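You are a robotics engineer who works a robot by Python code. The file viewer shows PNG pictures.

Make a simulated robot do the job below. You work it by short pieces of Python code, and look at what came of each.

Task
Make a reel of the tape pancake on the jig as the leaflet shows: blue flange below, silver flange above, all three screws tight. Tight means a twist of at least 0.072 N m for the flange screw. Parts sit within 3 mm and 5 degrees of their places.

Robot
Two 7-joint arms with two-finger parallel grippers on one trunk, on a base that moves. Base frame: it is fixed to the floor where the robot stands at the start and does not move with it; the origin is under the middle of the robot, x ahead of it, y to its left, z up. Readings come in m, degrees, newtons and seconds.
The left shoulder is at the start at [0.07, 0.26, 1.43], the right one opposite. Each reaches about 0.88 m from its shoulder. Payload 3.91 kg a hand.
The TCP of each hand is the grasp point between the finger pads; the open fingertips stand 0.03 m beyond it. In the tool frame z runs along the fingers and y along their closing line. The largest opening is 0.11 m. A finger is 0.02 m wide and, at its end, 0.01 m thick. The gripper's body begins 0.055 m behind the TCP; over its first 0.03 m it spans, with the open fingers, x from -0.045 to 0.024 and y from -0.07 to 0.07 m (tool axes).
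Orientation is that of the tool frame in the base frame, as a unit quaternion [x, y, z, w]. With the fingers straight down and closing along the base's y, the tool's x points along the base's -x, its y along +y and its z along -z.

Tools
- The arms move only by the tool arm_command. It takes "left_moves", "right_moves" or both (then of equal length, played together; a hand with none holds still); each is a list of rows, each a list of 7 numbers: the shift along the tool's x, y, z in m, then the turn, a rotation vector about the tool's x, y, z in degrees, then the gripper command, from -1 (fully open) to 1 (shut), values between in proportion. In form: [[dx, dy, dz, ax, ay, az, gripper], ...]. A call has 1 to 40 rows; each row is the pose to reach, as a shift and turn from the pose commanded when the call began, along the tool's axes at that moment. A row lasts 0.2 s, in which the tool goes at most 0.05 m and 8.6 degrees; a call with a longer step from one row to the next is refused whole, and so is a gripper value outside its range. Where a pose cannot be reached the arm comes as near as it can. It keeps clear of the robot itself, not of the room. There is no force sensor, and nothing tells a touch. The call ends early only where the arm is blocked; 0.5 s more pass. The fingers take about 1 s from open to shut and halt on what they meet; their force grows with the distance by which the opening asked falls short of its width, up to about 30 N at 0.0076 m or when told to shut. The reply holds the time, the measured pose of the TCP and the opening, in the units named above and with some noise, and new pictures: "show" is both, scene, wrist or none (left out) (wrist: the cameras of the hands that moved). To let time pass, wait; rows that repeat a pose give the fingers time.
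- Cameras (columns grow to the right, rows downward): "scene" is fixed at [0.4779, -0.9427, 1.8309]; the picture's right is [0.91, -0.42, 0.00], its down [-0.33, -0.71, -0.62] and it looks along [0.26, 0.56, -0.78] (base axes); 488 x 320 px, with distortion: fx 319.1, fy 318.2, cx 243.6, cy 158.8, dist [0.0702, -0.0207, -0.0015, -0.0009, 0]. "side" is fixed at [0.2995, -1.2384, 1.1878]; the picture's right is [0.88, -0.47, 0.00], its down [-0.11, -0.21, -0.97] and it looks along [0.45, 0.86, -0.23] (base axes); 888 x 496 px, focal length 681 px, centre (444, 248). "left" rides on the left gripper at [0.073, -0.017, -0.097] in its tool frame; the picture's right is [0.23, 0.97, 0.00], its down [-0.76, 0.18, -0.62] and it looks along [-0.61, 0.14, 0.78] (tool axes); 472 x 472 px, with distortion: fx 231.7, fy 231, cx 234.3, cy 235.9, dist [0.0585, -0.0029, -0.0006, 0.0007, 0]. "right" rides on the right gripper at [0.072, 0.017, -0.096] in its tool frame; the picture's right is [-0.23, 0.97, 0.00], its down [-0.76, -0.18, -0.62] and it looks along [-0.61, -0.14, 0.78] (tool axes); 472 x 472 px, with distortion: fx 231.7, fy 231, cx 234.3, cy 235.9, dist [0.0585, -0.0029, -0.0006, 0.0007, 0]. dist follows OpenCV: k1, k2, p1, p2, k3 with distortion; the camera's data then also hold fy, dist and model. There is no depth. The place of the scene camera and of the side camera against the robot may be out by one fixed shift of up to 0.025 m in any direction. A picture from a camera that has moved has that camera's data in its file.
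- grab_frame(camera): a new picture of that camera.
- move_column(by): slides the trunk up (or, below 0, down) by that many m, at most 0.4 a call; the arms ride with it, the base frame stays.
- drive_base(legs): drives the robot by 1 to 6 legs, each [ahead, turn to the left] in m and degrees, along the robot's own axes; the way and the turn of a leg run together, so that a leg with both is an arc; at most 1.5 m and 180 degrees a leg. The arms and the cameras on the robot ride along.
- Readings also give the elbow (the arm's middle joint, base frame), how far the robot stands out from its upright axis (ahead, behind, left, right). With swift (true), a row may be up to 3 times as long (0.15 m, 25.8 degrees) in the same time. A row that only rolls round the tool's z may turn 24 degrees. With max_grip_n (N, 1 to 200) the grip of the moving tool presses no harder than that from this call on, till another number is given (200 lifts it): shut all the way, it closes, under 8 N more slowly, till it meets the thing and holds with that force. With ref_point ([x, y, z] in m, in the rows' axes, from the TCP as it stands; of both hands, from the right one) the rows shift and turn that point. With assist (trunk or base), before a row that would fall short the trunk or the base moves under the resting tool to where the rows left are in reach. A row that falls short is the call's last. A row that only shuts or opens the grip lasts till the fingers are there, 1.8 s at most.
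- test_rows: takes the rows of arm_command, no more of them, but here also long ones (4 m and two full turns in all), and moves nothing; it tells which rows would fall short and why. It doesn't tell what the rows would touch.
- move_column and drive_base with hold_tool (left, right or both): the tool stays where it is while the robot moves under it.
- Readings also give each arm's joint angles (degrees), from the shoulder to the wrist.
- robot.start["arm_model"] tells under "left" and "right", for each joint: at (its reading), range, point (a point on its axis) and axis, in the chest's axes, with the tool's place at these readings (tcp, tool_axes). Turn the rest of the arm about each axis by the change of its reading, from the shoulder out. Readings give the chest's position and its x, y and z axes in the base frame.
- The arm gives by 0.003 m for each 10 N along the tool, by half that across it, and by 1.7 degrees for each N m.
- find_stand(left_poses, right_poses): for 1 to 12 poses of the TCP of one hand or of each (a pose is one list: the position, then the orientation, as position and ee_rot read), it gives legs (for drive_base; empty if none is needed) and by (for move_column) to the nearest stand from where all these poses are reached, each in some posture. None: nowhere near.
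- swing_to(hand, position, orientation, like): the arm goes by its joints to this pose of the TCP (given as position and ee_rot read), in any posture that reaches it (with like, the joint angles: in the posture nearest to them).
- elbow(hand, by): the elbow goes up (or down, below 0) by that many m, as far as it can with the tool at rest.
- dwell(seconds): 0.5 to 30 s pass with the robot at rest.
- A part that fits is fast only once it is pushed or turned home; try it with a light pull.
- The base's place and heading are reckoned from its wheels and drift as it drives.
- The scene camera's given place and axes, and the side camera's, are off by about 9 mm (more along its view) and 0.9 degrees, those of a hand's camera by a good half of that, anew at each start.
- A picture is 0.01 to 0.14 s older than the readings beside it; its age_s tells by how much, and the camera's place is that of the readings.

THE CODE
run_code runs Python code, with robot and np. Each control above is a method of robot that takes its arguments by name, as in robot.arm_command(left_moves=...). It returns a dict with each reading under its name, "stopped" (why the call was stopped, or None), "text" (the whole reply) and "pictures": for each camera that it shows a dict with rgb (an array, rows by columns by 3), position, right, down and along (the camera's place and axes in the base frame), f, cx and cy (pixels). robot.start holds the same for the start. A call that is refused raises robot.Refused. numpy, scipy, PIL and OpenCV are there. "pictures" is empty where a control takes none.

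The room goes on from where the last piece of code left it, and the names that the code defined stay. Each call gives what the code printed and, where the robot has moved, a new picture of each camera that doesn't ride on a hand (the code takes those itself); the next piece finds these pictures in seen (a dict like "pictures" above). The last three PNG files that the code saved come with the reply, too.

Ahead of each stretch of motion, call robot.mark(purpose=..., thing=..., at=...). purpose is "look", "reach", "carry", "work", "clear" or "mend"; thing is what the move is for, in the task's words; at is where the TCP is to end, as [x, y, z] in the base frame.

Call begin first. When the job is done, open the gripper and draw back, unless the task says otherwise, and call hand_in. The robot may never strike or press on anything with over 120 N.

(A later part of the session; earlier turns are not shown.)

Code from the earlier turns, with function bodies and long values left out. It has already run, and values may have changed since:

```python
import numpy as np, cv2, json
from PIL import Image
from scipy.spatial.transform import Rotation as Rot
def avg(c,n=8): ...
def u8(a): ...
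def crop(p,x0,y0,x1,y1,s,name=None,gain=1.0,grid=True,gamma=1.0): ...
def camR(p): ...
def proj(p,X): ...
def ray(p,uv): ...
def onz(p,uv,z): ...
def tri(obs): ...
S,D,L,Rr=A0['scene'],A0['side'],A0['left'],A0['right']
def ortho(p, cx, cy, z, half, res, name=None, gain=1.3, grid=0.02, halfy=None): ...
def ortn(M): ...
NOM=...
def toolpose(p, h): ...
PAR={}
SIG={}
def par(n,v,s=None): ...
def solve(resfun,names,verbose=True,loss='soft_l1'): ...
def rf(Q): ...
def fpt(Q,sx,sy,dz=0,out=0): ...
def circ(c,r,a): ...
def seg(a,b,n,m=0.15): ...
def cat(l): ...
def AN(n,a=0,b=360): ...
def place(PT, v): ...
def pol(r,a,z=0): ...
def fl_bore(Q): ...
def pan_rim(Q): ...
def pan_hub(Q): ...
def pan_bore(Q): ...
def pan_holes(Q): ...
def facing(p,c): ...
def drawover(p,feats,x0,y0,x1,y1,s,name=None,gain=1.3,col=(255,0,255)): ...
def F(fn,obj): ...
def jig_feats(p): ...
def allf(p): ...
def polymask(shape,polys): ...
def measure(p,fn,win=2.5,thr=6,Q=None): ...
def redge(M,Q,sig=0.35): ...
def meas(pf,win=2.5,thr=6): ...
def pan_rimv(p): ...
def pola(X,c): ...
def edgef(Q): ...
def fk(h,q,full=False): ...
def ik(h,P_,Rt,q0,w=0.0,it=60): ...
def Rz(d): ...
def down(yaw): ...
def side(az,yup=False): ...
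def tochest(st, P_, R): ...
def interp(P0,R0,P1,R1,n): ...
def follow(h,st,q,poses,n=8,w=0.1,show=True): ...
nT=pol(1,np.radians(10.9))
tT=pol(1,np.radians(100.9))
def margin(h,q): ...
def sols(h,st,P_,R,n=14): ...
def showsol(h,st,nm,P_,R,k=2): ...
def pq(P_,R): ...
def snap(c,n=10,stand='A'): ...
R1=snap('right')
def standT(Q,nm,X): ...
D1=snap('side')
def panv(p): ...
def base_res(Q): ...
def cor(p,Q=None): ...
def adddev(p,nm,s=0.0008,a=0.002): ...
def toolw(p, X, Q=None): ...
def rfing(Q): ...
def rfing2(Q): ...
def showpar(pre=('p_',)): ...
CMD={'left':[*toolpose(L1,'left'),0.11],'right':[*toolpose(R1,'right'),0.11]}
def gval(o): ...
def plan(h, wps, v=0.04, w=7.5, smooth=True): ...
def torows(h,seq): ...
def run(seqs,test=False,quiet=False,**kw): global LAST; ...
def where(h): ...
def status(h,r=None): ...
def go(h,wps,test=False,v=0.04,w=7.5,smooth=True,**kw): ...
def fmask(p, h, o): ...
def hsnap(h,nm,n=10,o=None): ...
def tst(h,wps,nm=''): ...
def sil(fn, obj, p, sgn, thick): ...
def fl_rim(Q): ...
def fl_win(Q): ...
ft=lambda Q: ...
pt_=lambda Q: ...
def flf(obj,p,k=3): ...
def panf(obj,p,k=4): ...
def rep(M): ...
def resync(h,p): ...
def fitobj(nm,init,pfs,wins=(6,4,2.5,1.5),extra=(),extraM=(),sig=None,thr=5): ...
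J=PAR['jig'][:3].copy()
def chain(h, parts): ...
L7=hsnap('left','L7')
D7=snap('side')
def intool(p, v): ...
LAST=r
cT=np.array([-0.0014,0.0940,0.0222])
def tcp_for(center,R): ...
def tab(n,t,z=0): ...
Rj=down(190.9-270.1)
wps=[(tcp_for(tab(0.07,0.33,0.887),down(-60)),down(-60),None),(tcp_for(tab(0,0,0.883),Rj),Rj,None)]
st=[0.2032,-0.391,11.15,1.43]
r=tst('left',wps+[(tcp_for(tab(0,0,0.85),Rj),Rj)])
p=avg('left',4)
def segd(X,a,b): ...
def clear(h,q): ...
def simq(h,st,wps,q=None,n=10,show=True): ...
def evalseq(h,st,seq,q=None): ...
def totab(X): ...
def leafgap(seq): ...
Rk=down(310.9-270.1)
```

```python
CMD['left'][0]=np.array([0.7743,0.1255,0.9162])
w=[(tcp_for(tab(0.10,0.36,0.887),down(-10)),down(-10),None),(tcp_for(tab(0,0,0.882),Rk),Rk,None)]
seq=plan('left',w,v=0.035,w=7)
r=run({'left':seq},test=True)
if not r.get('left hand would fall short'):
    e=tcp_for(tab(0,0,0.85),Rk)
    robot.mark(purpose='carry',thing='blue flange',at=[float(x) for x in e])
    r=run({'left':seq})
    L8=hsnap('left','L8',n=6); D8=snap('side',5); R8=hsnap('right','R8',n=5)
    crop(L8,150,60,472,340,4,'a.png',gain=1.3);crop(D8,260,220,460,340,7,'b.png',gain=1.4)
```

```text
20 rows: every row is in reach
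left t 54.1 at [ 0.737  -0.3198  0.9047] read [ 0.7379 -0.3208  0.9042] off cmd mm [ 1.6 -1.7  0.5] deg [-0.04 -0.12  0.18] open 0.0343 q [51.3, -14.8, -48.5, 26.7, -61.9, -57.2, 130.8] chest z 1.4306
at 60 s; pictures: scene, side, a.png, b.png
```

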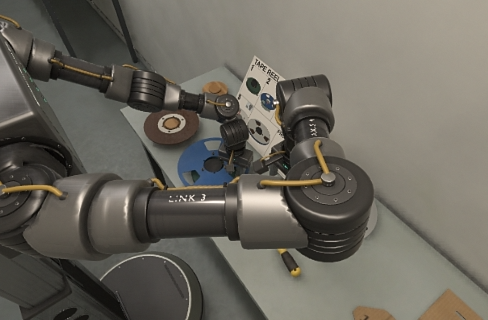

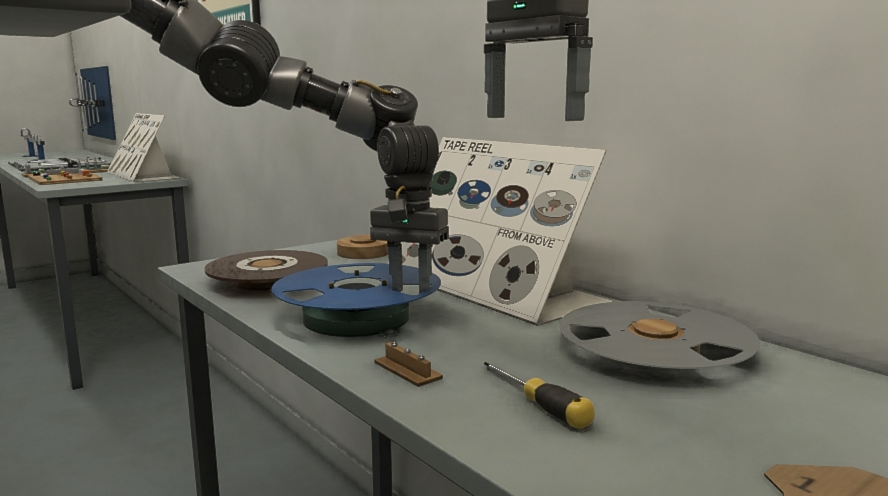

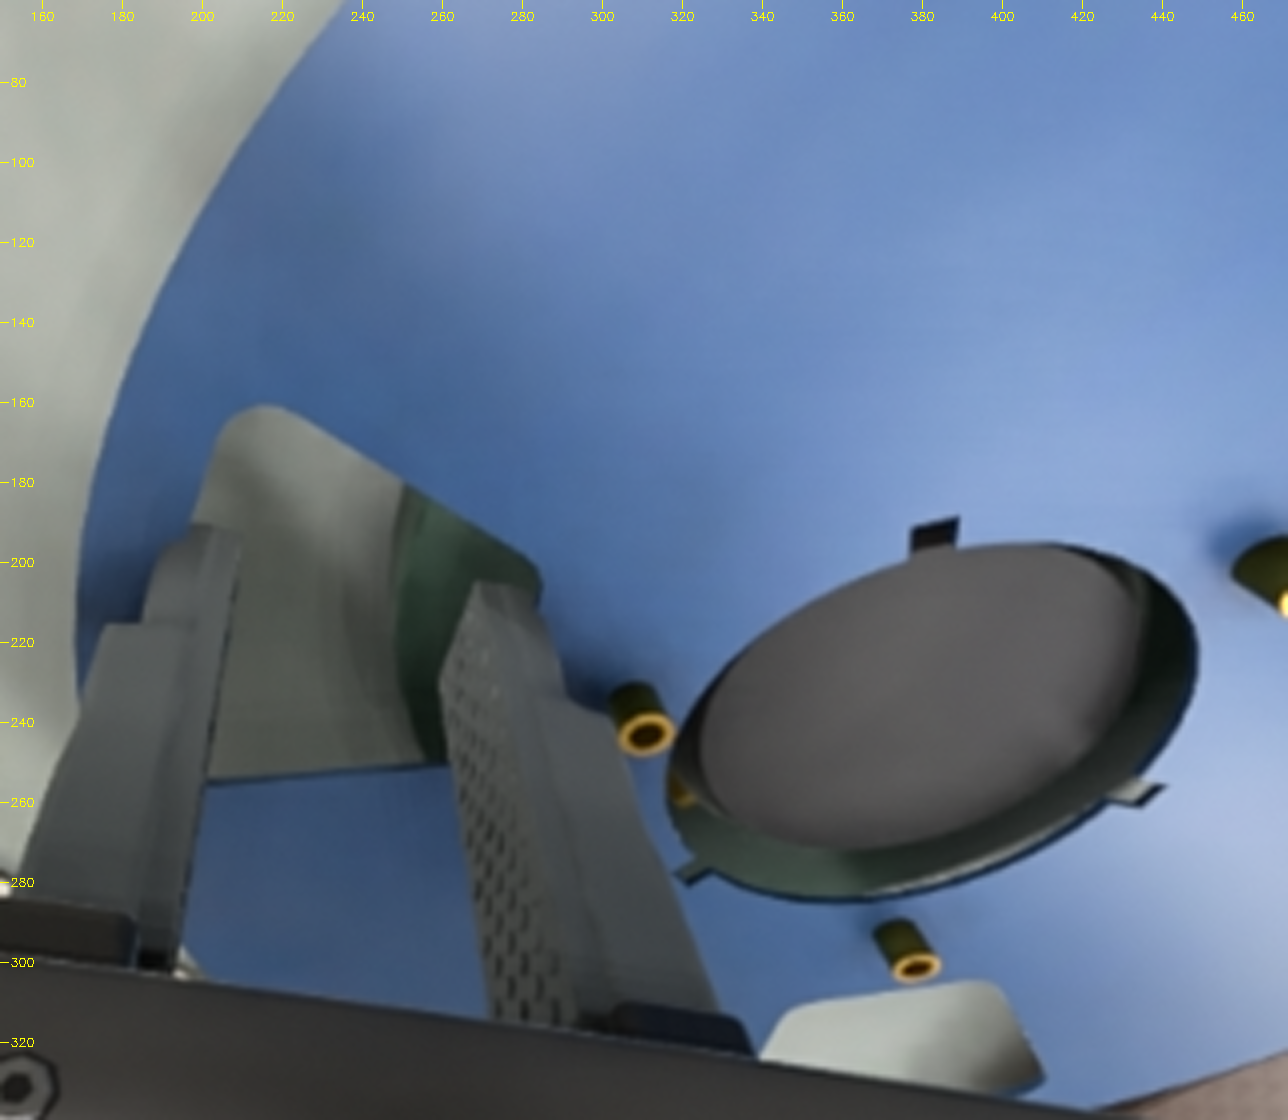

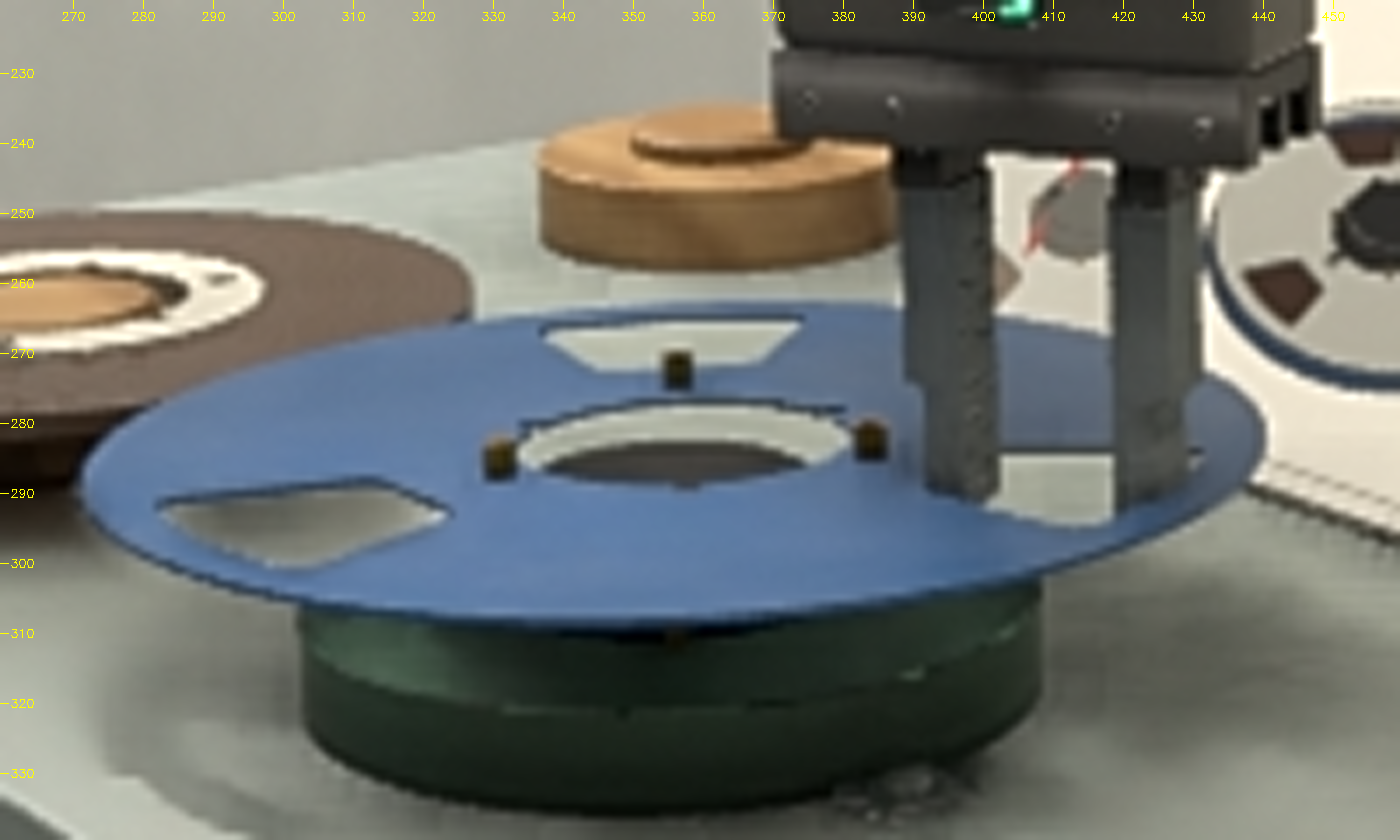

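```python
for p in (L8,R8): SIG['d_'+p['dev']]=np.array([.001]*3+[.0012]*3)
D8['mask']=polymask(D8['rgb'].shape,[[(368,200),(450,200),(450,246),(433,246),(431,293),(417,296),(417,248),(403,248),(404,294),(389,292),(386,244),(368,242)]])
sp_top=lambda a,b:(lambda Q:circ([*Q['jig'][:2],Q['jig'][2]+Q['jigd'][3]],Q['jigd'][2],AN(30,a,b)))
fa=facing(L8,J)
M=fitobj('b8',[J[0],J[1],0.882,np.radians(70.9),0,0],[(L8,flf('b8',L8)+[sp_top(fa+70,fa+270)]),(D8,flf('b8',D8)),(R8,flf('b8',R8,2)+flf('silv',R8))],wins=(4,3,2,1.5),extra=('d_L8','d_R8'))
print('flange - jig mm',(PAR['b8'][:3]-J)*1e3); print(toolw(L8,[0,0,0.]),CMD['left'][0]); print(intool(L8,PAR['b8']))
def keys(Q,h=0.0165): return np.array([Q['jig'][:3]+pol(0.0395,Q['jig'][3]+k*2*np.pi/3,h) for k in range(3)]),None
def slots(obj): return lambda Q:place((np.array([pol(r_,np.radians(60+120*k))+s*pol(0.0028,np.radians(150+120*k)) for k in range(3) for s in(-1,1) for r_ in(0.039,0.043)]),np.zeros((12,3))),Q[obj])
a=drawover(L8,flf('b8',L8)+[sp_top(0,360),keys,slots('b8')],290,170,472,320,6); b=drawover(D8,flf('b8',D8)+[slots('b8')],320,255,400,305,10)
Image.fromarray(a).save('a.png');Image.fromarray(b).save('b.png')
```

```text
b8 [ 0.6781 -0.2482  0.8799] [70.89 -0.63  0.31] [('d_L8', array([ 0.0004, -0.0003, -0.0007, -0.0009, -0.0005,  0.0002])), ('d_R8', array([-0.    ,  0.0007, -0.0009,  0.0003, -0.0001,  0.0005]))]
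L8 24 0.05 0.11; L8 24 0.19 0.19; L8 26 -0.01 0.34; L8 27 -0.04 0.12; side 133 0.09 0.23; side 57 -0.09 0.30; side 30 0.15 0.26; R8 34 0.10 0.30; R8 17 0.03 0.12; R8 134 -0.01 0.08; R8 78 0.07 0.12; R8 30 0.04 0.27; 
flange - jig mm [ 3.0774 -2.1237 37.283 ]
[ 0.7382 -0.3204  0.9029] [ 0.7354 -0.3182  0.9042]
(array([-0.0019,  0.0941,  0.0224]), array([[-0.8667,  0.4988, -0.0113],
       [ 0.4988,  0.8667, -0.0016],
       [ 0.009 , -0.007 , -0.9999]]))
at 60 s; pictures: a.png, b.png
```

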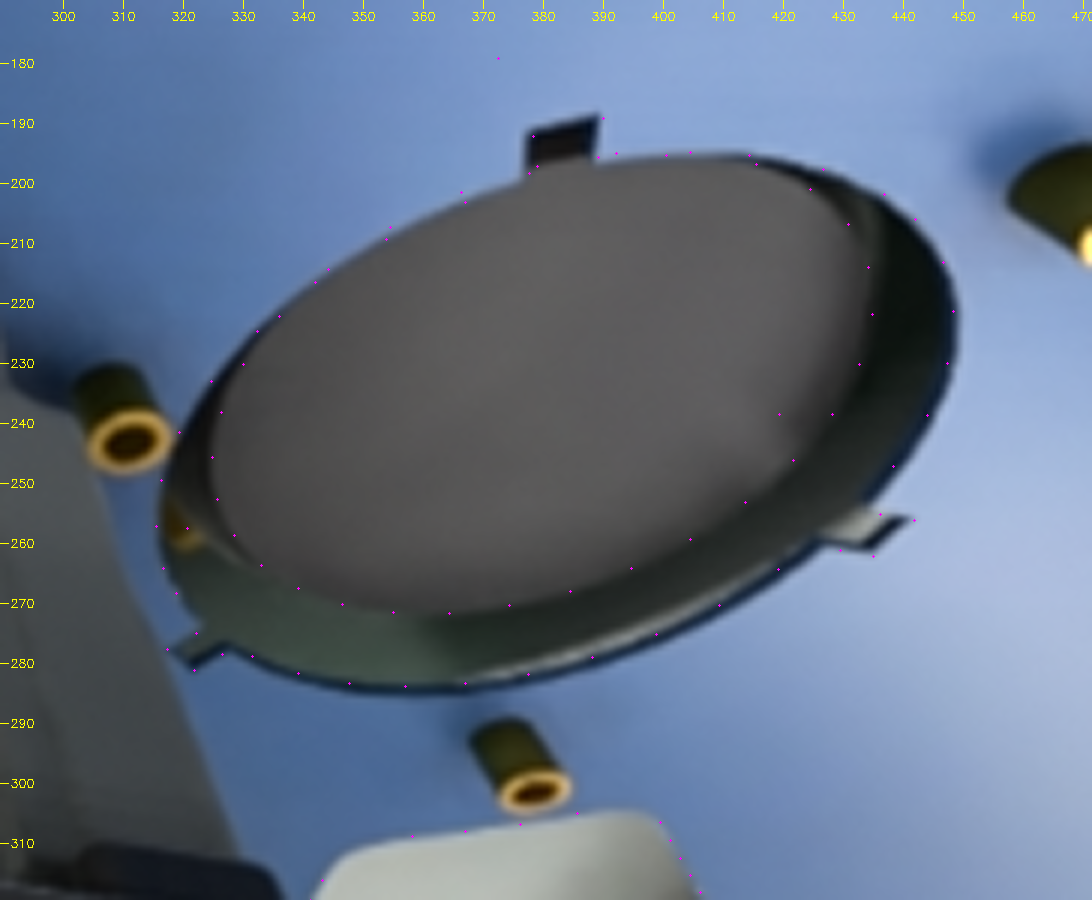

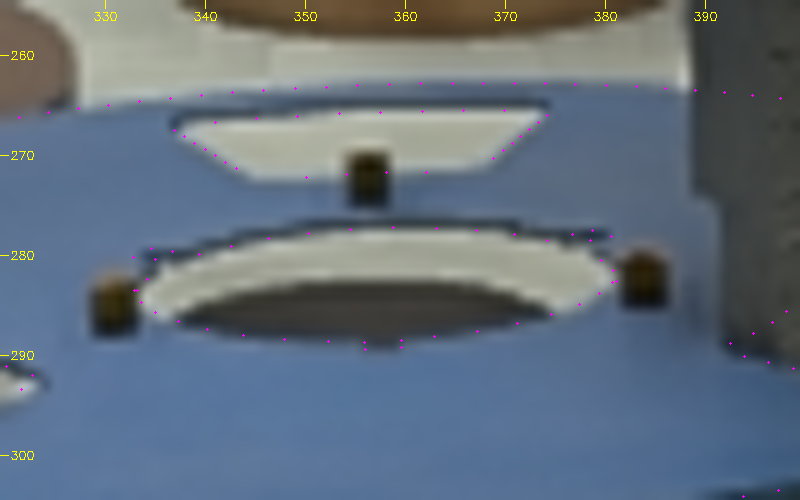

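```python
def shift(h,d,v=0.006,o=None,**kw): return go(h,[(CMD[h][0]+np.array(d),None,o)],v=v,**kw)
d=np.r_[J[:2],0.8655]-PAR['b8'][:3]; P0=CMD['left'][0].copy()
r=go('left',[(P0+[d[0],d[1],-0.004],None,None),(P0+d,None,None)],v=0.005)
L9=hsnap('left','L9',n=5); D9=snap('side',5); SIG['d_L9']=np.array([.001]*3+[.0012]*3)
D9['mask']=polymask(D9['rgb'].shape,[[(366,200),(450,200),(450,255),(433,255),(431,303),(415,305),(415,257),(403,257),(404,304),(387,302),(384,253),(366,251)]])
M=fitobj('b9',PAR['b8']+np.r_[d,0,0,0],[(L9,flf('b9',L9,2)+[sp_top(0,360)]),(D9,flf('b9',D9,2))],wins=(3,2,1.5),extra=('d_L9',))
print('flange - jig mm',(PAR['b9'][:3]-J)*1e3); print(toolw(L9,[0,0,0.]),CMD['left'][0])
drawover(L9,flf('b9',L9)+[sp_top(0,360),keys,slots('b9')],290,170,472,320,6,'a.png');
```

```text
left t 64.1 at [ 0.7352 -0.3149  0.8896] read [ 0.7346 -0.3164  0.8902] off cmd mm [ 2.9  1.1 -0.2] deg [-0.2  -0.28  0.26] open 0.0343 q [50.1, -14.1, -49.5, 26.8, -59.6, -55.9, 128.9] chest z 1.4306
b9 [ 0.6745 -0.2445  0.8663] [70.95 -0.68  0.01] [('d_L9', array([-0.0004, -0.0016, -0.0008,  0.0003,  0.0003,  0.0001]))]
L9 23 0.03 0.19; L9 24 -0.14 0.40; L9 28 0.00 0.07; side 121 -0.06 0.29; side 55 -0.18 0.37; 
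flange - jig mm [-0.5096  1.5552 23.7167]
[ 0.7348 -0.3166  0.8888] [ 0.7323 -0.316   0.8898]
at 68 s; pictures: scene, side, a.png
```

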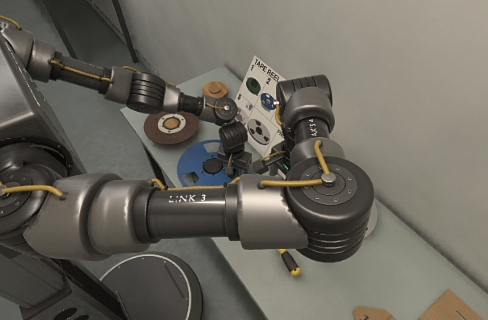

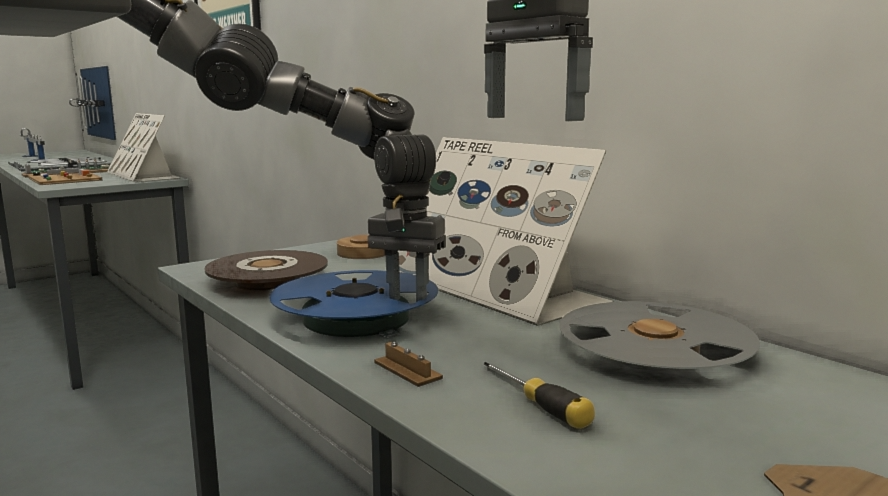

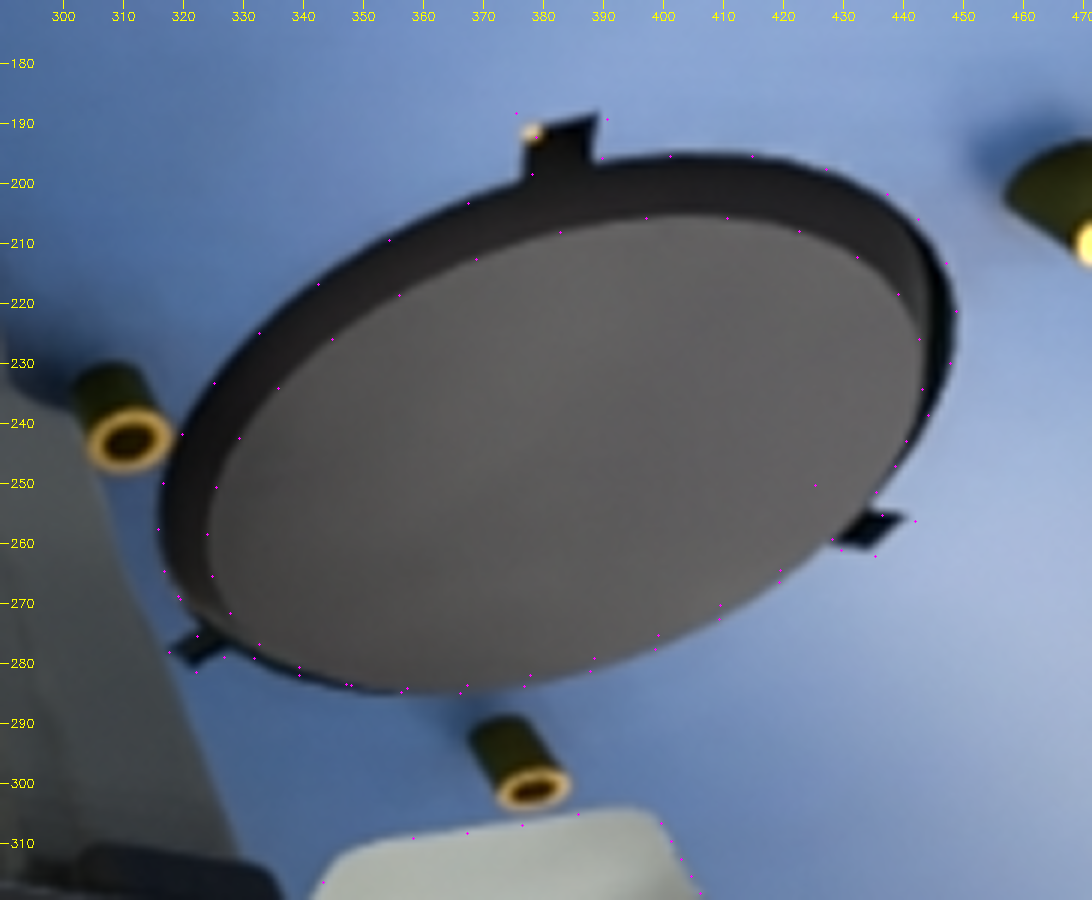

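```python
P0=CMD['left'][0].copy(); dz=0.851-PAR['b9'][2]
r=go('left',[(P0+[0.0005,-0.0012,-0.002],None,None),(P0+[0.0005,-0.0012,dz],None,None)],v=0.003)
L10=hsnap('left','L10',n=5); D10=snap('side',5); SIG['d_L10']=np.array([.001]*3+[.0012]*3)
D10['mask']=polymask(D10['rgb'].shape,[[(366,200),(450,200),(450,265),(433,265),(431,313),(415,315),(415,267),(403,267),(404,314),(387,312),(384,263),(366,261)],[(330,280),(380,280),(380,300),(330,300)]])
M=fitobj('b10',PAR['b9']+np.r_[0.0005,-0.0012,dz,0,0,0],[(L10,flf('b10',L10,2)+[sp_top(0,360)]),(D10,flf('b10',D10,2))],wins=(3,2,1.5),extra=('d_L10',))
print('flange - jig mm',(PAR['b10'][:3]-J)*1e3); print(toolw(L10,[0,0,0.]),CMD['left'][0],intool(L10,PAR['b10'])[0])
crop(L10,250,150,472,330,5,'a.png',gain=1.3);
```

```text
left t 71.9 at [ 0.7336 -0.3186  0.8756] read [ 0.7345 -0.3164  0.8756] off cmd mm [ 0.8 -1.4  1.1] deg [-0.4  -0.18  0.15] open 0.0343 q [49.9, -15.5, -50.1, 22.2, -54.0, -53.8, 123.5] chest z 1.4306
b10 [ 0.6747 -0.2457  0.8506] [70.87 -0.93 -0.26] [('d_L10', array([ 0.0012,  0.0008, -0.0018, -0.0004,  0.    , -0.0001]))]
L10 24 -0.01 0.12; L10 24 -0.16 0.20; L10 29 -0.06 0.10; side 123 0.06 0.28; side 30 -0.39 0.50; 
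flange - jig mm [-0.3504  0.3895  7.9838]
[ 0.7348 -0.3178  0.8738] [ 0.7328 -0.3172  0.8745] [-0.0019  0.0941  0.0224]
at 76 s; pictures: scene, side, a.png
```

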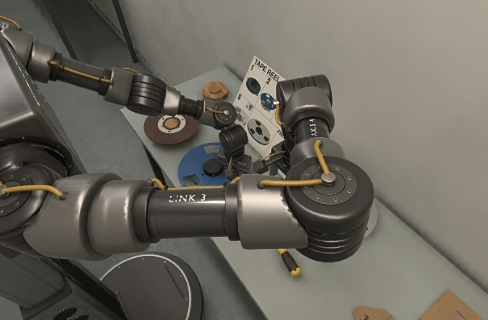

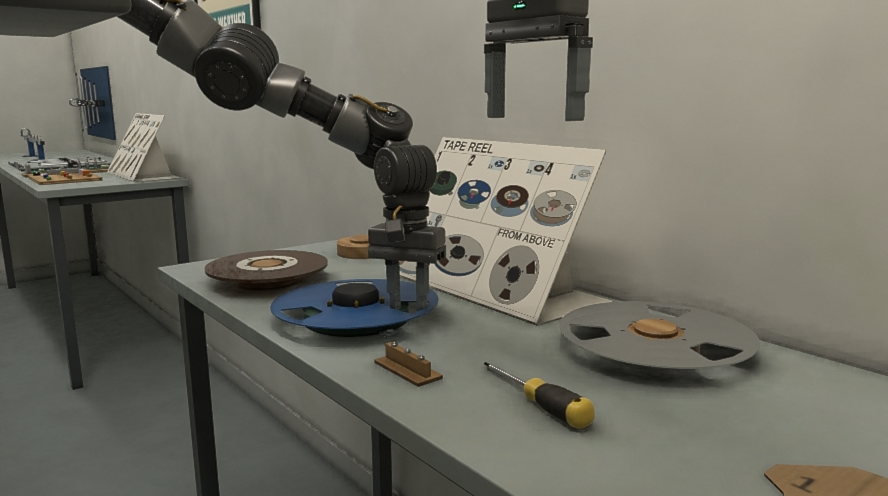

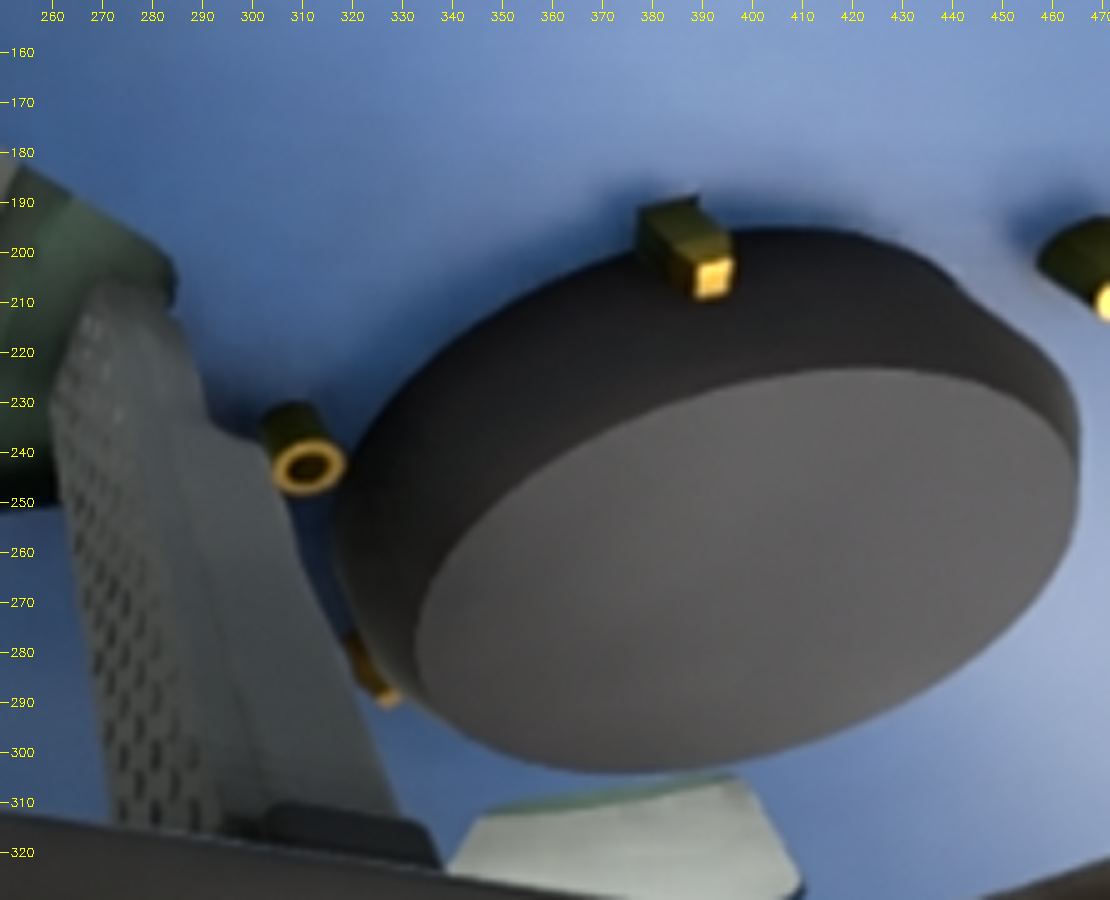

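```python
P0=CMD['left'][0].copy()
robot.mark(purpose='clear',thing='blue flange',at=[float(x) for x in P0+[-0.02,0,0.07]])
seq=chain('left',[('grip',0.024,2),[(P0+[0,0,0.02],None,0.024,0.012),(P0+[-0.02,0,0.07],None,0.028,0.025)]])
r=run({'left':seq})
L11=hsnap('left','L11',n=8); D11=snap('side',8); SIG['d_L11']=np.array([.001]*3+[.0012]*3)
D11['mask']=polymask(D11['rgb'].shape,[[(350,150),(450,150),(450,275),(350,275)],[(330,280),(380,280),(380,303),(330,303)]])
M=fitobj('b11',np.r_[J[:2],J[2]+0.002,np.radians(70.9),0,0],[(L11,flf('b11',L11,2)+[sp_top(0,360)]),(D11,flf('b11',D11,2))],wins=(4,3,2,1.5),extra=('d_L11',))
print('flange - jig mm',(PAR['b11'][:3]-J)*1e3); print(toolw(L11,[0,0,0.]),CMD['left'][0])
drawover(L11,flf('b11',L11)+[sp_top(0,360),keys],130,0,472,330,3,'a.png');crop(D11,190,220,460,350,5,'b.png',gain=1.4);
```

```text
left t 78.9 at [ 0.7148 -0.3179  0.9452] read [ 0.7143 -0.3167  0.9449] off cmd mm [ 2.  -0.7  0.7] deg [-0.21  0.02  0.15] open 0.0284 q [49.5, -11.7, -44.8, 41.9, -83.2, -63.4, 151.6] chest z 1.4308
b11 [ 0.6748 -0.2455  0.8454] [70.89 -0.18 -0.02] [('d_L11', array([ 0.0001, -0.0001, -0.0011, -0.0011, -0.0006, -0.    ]))]
L11 82 -0.00 0.14; L11 59 -0.11 0.30; L11 21 0.05 0.09; side 134 0.14 0.33; side 48 -0.61 0.66; 
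flange - jig mm [-0.1844  0.5846  2.8279]
[ 0.7148 -0.318   0.9441] [ 0.7128 -0.3172  0.9445]
at 79 s; pictures: scene, side, a.png, b.png
```

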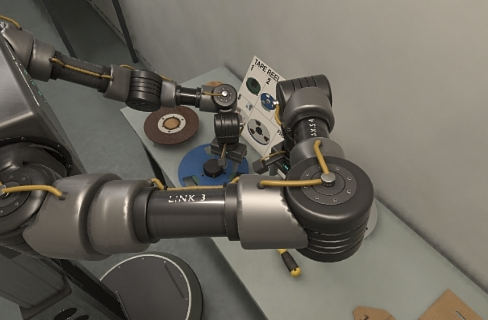

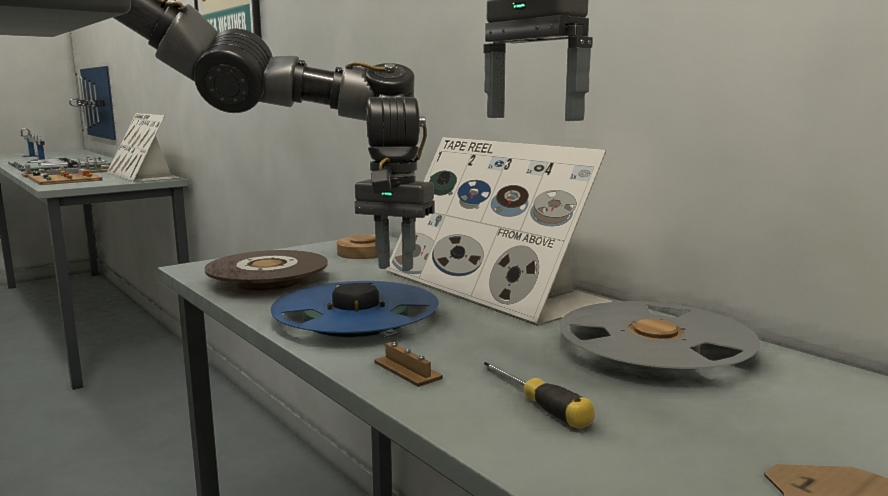

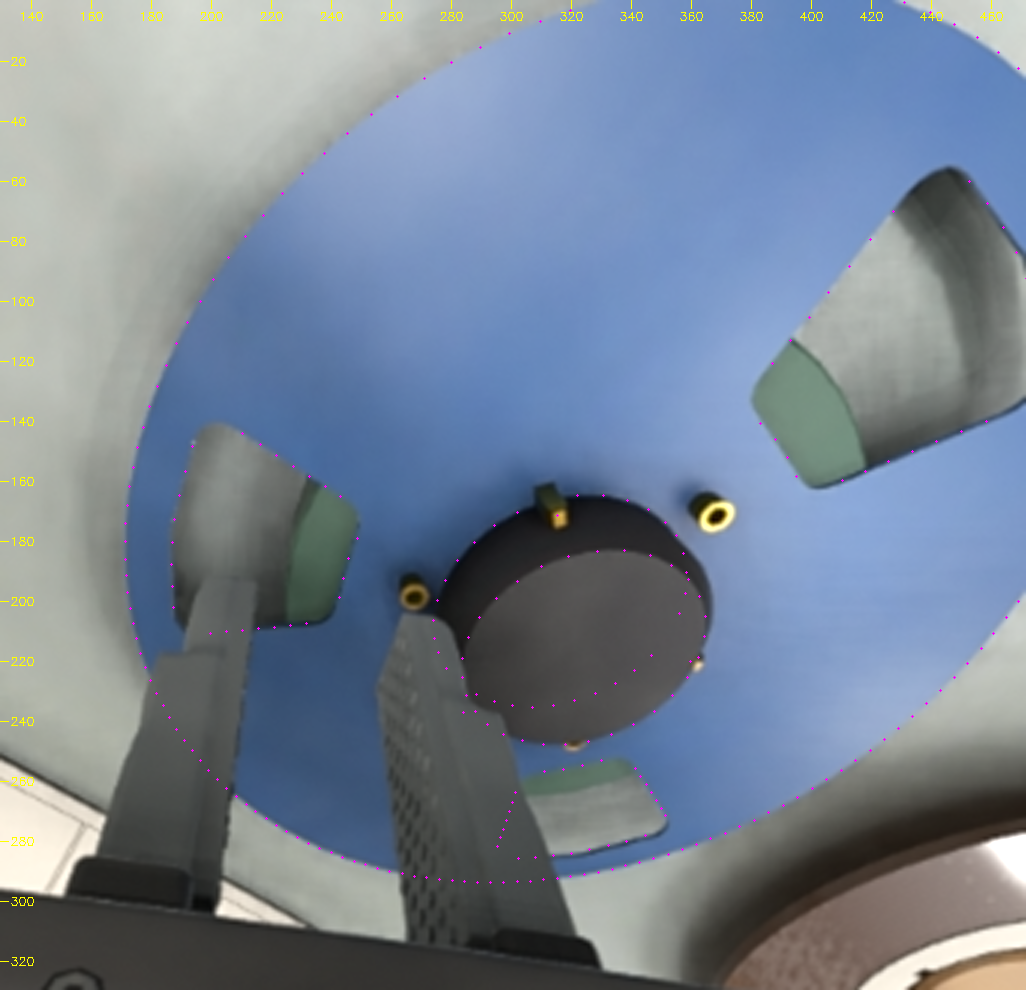

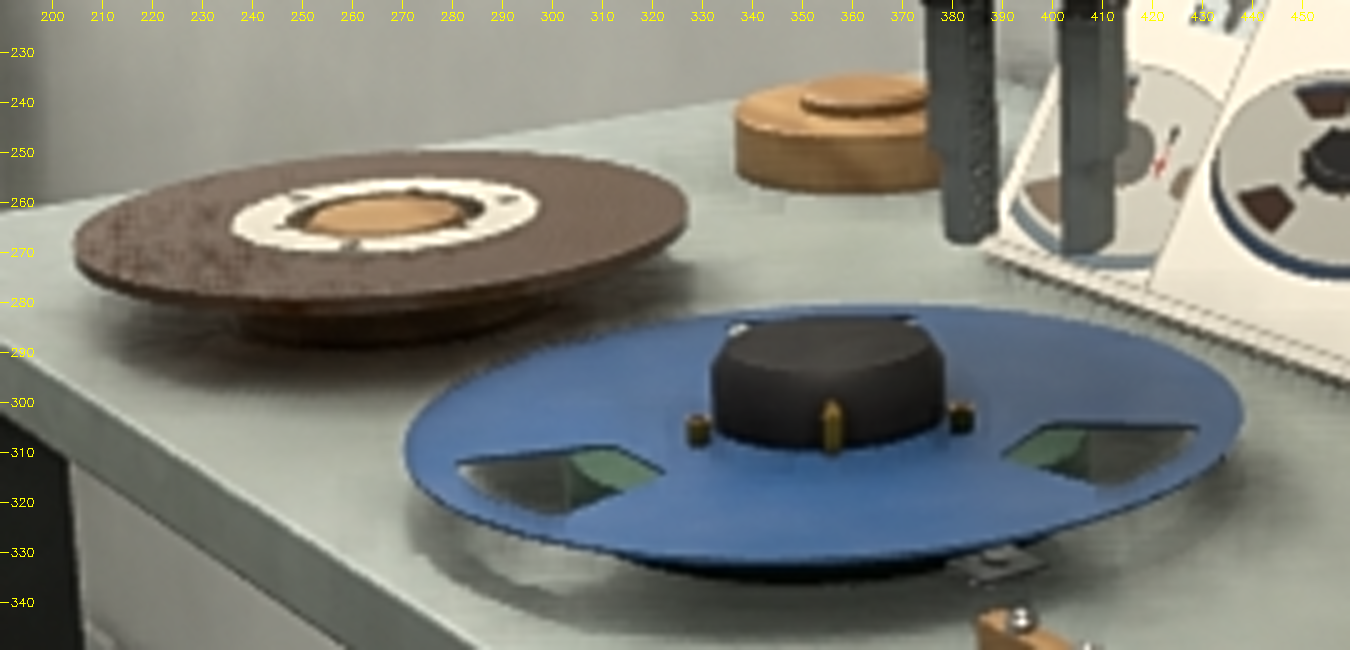

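```python
def box(x0,x1,y0,y1,z0,z1,n=12):
    c=[(x,y,z) for x in(x0,x1) for y in(y0,y1) for z in(z0,z1)]; out=[]
    for i,a in enumerate(c):
        for b in c[i+1:]:
            if sum(u!=v for u,v in zip(a,b))==1: out.append(np.linspace(a,b,n))
    return np.vstack(out)
def fingerpts(o): return np.vstack([box(-.0097,.0097,s*(o/2+.001),s*(o/2+.009),0.0296,0.001,5) for s in(-1,1)]+[box(-.0097,.0097,s*(o/2+.001),s*(o/2+.014),-0.045,0.001,5) for s in(-1,1)])
mod=np.vstack([box(-.024,.024,-.058,.058,-.055,-.108),box(-.045,-.024,-.028,.028,-.06,-.095)])
a=drawover(D7,[toolw(L7,np.vstack([mod,fingerpts(.0343)]))],300,170,370,250,11,gain=2.2)
b=drawover(D8,[toolw(L8,np.vstack([mod,fingerpts(.0343)]))],360,200,460,310,8,gain=2.2)
Image.fromarray(np.hstack([a,b])).save('a.png')
drawover(D1,[toolw(R1,np.vstack([mod,fingerpts(.11)]))],475,0,600,130,8,'b.png',gain=1.8);
```

```text
at 79 s; pictures: a.png, b.png
```

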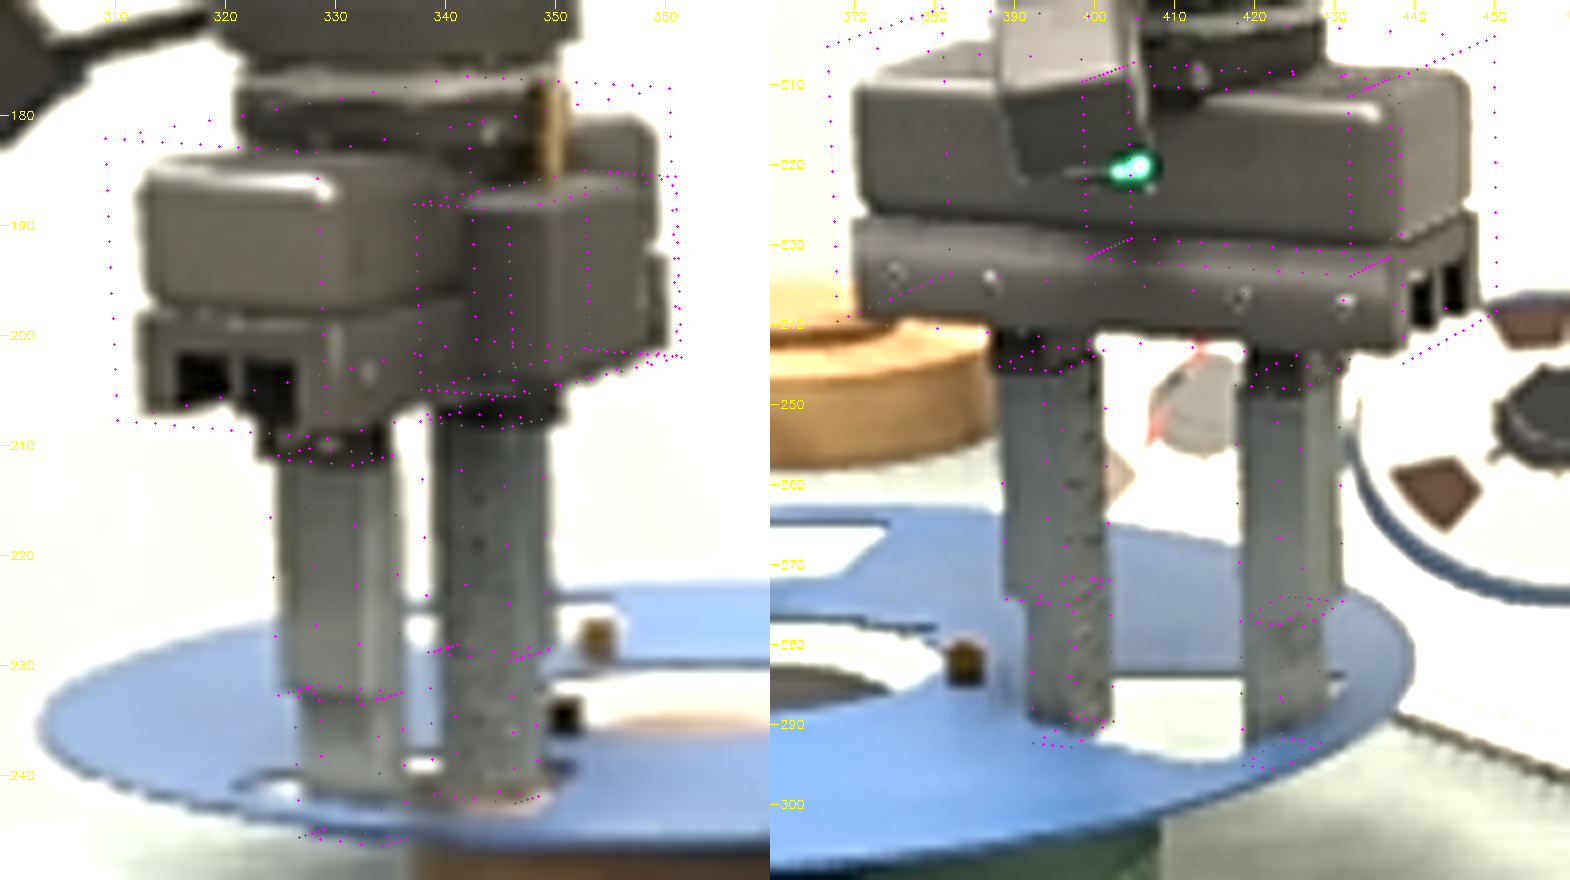

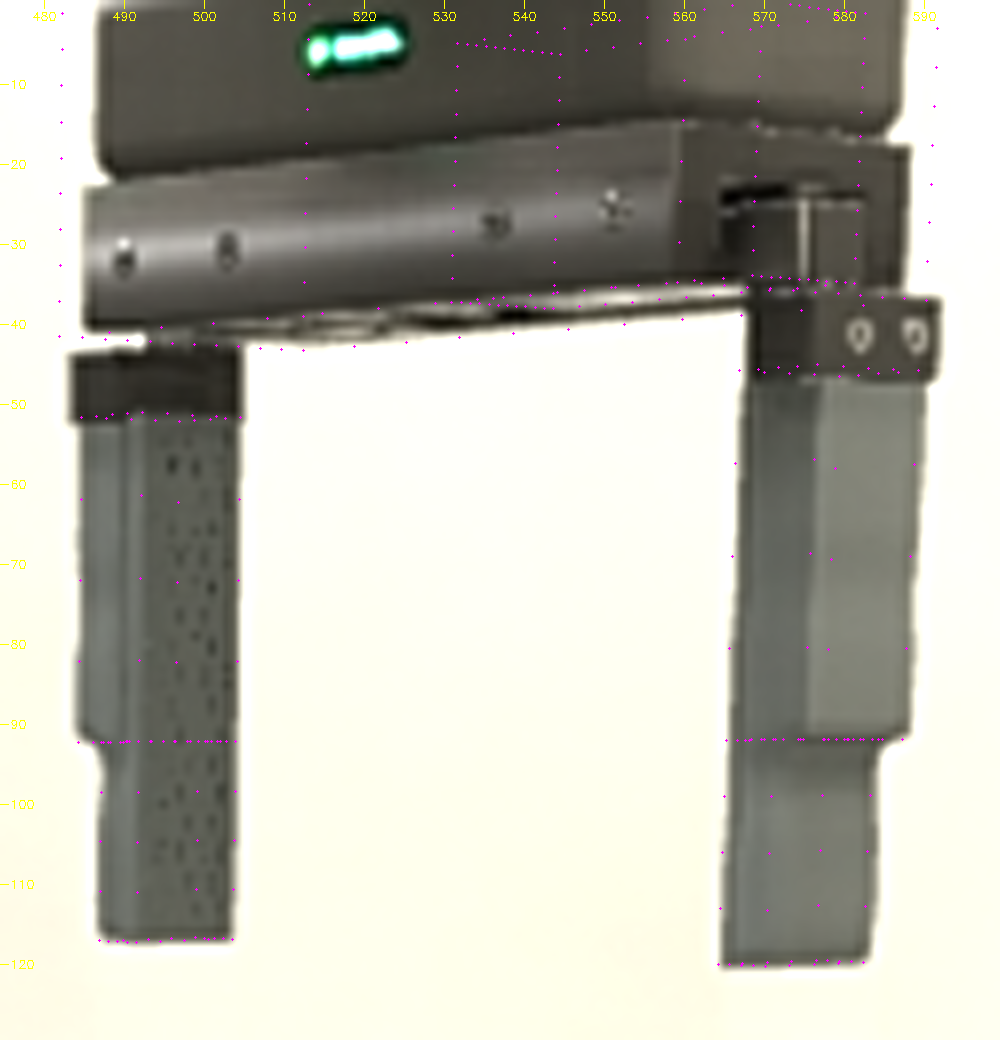

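```python
for w in (3,2):
    Me=meas([(S,[edgef]),(D,[edgef]),(Rr,[edgef])],w); solve(lambda Q:redge(Me,Q),['edge'],loss='cauchy',verbose=False)
print(PAR['edge']); rep(Me)
PAR['pand'][3]=0.0075
a_=facing(cor(D),PAR['pan'])
Mt=meas([(D11,[lambda Q:circ(Q['pan'][:3]-[0,0,Q['pand'][3]],Q['pand'][0],AN(40,a_-75,a_+20))]),(D11,[lambda Q:circ(Q['pan'][:3],Q['pand'][0],AN(40,a_-60,a_+50))])],1.3,3)
for m in Mt: print('off px',np.median(m['off']),len(m['off']))
Pn=PAR['pan'].copy(); ed=PAR['edge'][0]; nE=pol(1,PAR['edge'][1]); dP=Pn[:3]@nE-ed; dJ=J@nE-ed
turn=190.9-(np.degrees(Pn[3])+240); print('pan',Pn,'dP',dP,'dJ',dJ,'turn',turn)
for a1 in (26,28,30,31,32,34):
    a2=-turn-a1; c=0.004
    rb=max((dP+c+0.022*np.sin(np.radians(a1)))/np.cos(np.radians(a1)),(dJ+c+0.022*np.sin(np.radians(a2)))/np.cos(np.radians(a2)))
    print(a1,round(a2,1),'rb %.4f overlap %.4f'%(rb,0.1147-(rb-0.0855)))
az1=10.9+31; az2=az1+turn; rT=0.1195; zP=Pn[2]-0.0038
CMD['left'][0]=toolw(L11,[0,0,0.])
def slerp(R0,R1,s): return Rot.from_rotvec(Rot.from_matrix(R1@R0.T).as_rotvec()*s).as_matrix()@R0
R0=CMD['left'][1]; Rs1=side(az1); Rs2=side(az2)
def sp(c,r_,az,z): return np.r_[c[:2],z]-pol(r_,np.radians(az))
wpsP=[([0.58,-0.22,0.97],slerp(R0,Rs1,0.5),0.026),(sp(Pn,0.175,az1,0.90),Rs1,0.022),(sp(Pn,0.165,az1,zP),Rs1,0.022,0.02)]
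tail=[(sp(Pn,rT,az1,zP),Rs1),(sp(Pn,rT,az1,0.89),Rs1),(sp(J,rT,az2,0.89),Rs2),(sp(J,rT,az2,0.862),Rs2),(sp(J,rT+0.055,az2,0.862),Rs2)]
simq('left',st,wpsP+tail)
r=tst('left',wpsP+tail)
```

```text
[0.465  0.1922]
scene 52 0.11 0.12; side 75 -0.35 0.35; R0 63 0.11 0.11; 
off px 0.003701782982623334 40
off px 0.7259705450743863 40
pan [0.6026 0.0466 0.8563 0.0163] dP 0.13541800181125485 dJ 0.15058248778498828 turn -50.03467220490856
26 24.0 rb 0.1791 overlap 0.0211
28 22.0 rb 0.1757 overlap 0.0245
30 20.0 rb 0.1737 overlap 0.0265
31 19.0 rb 0.1759 overlap 0.0243
32 18.0 rb 0.1781 overlap 0.0221
34 16.0 rb 0.1830 overlap 0.0172
[ 0.58 -0.22  0.97] [  65.   10. -142.  115.   33.  -99.  172.] worst 0.0685 margin 0 clear [0.174 0.083] elbow [ 0.54 -0.01  1.25]
[ 0.472 -0.07   0.9  ] [  63.  -23. -147.  111.   16. -115.  172.] worst 0.7660 margin 0 clear [0.161 0.083] elbow [ 0.54 -0.23  1.25]
[ 0.48  -0.064  0.853] [  65.  -23. -147.  106.   30. -115.  172.] worst 0.7601 margin 0 clear [0.161 0.083] elbow [ 0.55 -0.22  1.26]
[ 0.514 -0.033  0.853] [  68.  -23. -147.  108.   28. -115.  172.] worst 0.7635 margin 0 clear [0.161 0.083] elbow [ 0.55 -0.22  1.28]
[ 0.514 -0.033  0.89 ] [  67.  -23. -147.  112.   18. -115.  172.] worst 0.7943 margin 0 clear [0.161 0.083] elbow [ 0.55 -0.22  1.27]
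[ 0.557 -0.229  0.89 ] [  78.  -23. -147.  110.   26. -115.  172.] worst 0.7517 margin 0 clear [0.161 0.083] elbow [ 0.58 -0.22  1.33]
[ 0.557 -0.229  0.862] [  79.  -23. -147.  107.   34. -112.  172.] worst 0.4844 margin 0 clear [0.161 0.083] elbow [ 0.58 -0.22  1.34]
[ 0.502 -0.221  0.862] [  73.  -23. -147.  110.   20. -115.  172.] worst 0.5213 margin 0 clear [0.161 0.083] elbow [ 0.57 -0.22  1.31]
 left hand would fall short: row 1, 2, 3, 4, 5, 6, 7, 8 (row 1: the arm would meet the robot's body; short by 0.158 m and 57.0 degrees; another posture of the arm reaches the last pose; with assist the robot looks for a place from which the rows are in reach)
at 79 s; pictures: scene, side
```

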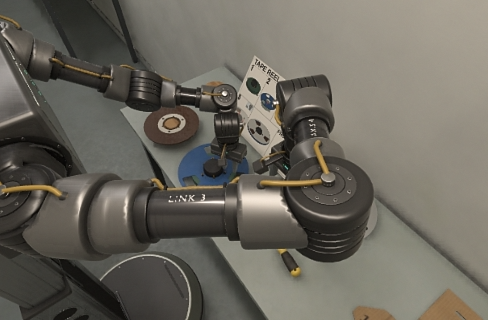

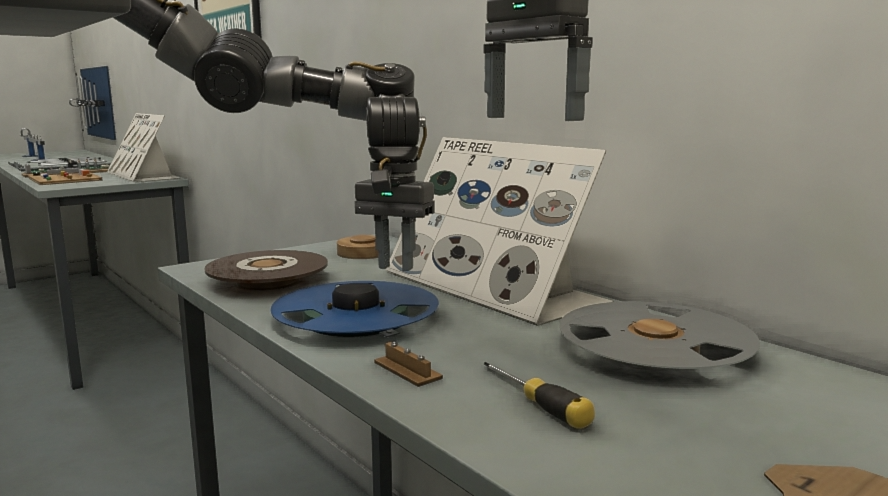

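```python
az1=10.9+30; az2=az1+turn; Rs1=side(az1); Rs2=side(az2); rT=0.1185
Pend=sp(Pn,0.165,az1,0.96)
showsol('left',st,'end',Pend,Rs1,3); showsol('left',st,'pre',sp(Pn,0.16,az1,zP),Rs1,2)
HAND=np.vstack([box(-.022,.022,-.056,.056,-.055,-.1,3),box(-.01,.01,-.03,.03,.03,-.055,3),box(.055,.095,-.035,0,-.08,-.12,2)])
def jpath(h,st,q0,q1,n=12):
    for s in np.linspace(0,1,n+1):
        q=np.array(q0)*(1-s)+np.array(q1)*s; p,R,pt,ax=fk(h,q,True); o=np.array([st[0],st[1],st[3]])
        W=(HAND@R.T+p)@Rz(st[2]).T+o; P_=Rz(st[2])@p+o
        print('%.2f'%s,'n,t',np.round(totab(P_),2),'z %.3f lowest %.3f'%(P_[2],W[:,2].min()),'clear',np.round(clear(h,q),3))
qe,e=ik('left',*tochest(st,Pend,Rs1),[-20,0,-30,90,50,20,95],0.1,60); print(qe,e)
jpath('left',st,LAST['left_joint angles'],qe)
```

```text
left end [-28.  -2. -25.  98.  54.  21.  96.] margin 21 elbow [ 0.08 -0.18  1.08]
left pre [-20. -11.  -7.  68.  44.  40. 106.] margin 12 elbow [ 0.14 -0.22  1.07]
[-28.4846  -2.7095 -23.2882  98.0847  52.404   21.1398  95.4151] 3.3355126680411033e-16
0.00 n,t [ 0.03 -0.08] z 0.945 lowest 0.915 clear [0.191 0.124]
0.08 n,t [ 0.   -0.13] z 0.920 lowest 0.884 clear [0.192 0.131]
0.17 n,t [-0.01 -0.17] z 0.906 lowest 0.867 clear [0.192 0.136]
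0.25 n,t [-0.01 -0.19] z 0.901 lowest 0.860 clear [0.192 0.142]
0.33 n,t [-0.01 -0.21] z 0.902 lowest 0.860 clear [0.191 0.148]
0.42 n,t [ 0.  -0.2] z 0.905 lowest 0.864 clear [0.189 0.153]
0.50 n,t [ 0.01 -0.17] z 0.909 lowest 0.868 clear [0.187 0.158]
0.58 n,t [ 0.02 -0.13] z 0.911 lowest 0.871 clear [0.185 0.163]
0.67 n,t [ 0.01 -0.07] z 0.913 lowest 0.873 clear [0.183 0.168]
0.75 n,t [-0.01 -0.  ] z 0.916 lowest 0.871 clear [0.181 0.171]
0.83 n,t [-0.04  0.08] z 0.923 lowest 0.873 clear [0.178 0.168]
0.92 n,t [-0.09  0.15] z 0.937 lowest 0.883 clear [0.176 0.163]
1.00 n,t [-0.16  0.22] z 0.960 lowest 0.904 clear [0.174 0.159]
at 79 s; pictures: none, as the robot has not moved
```

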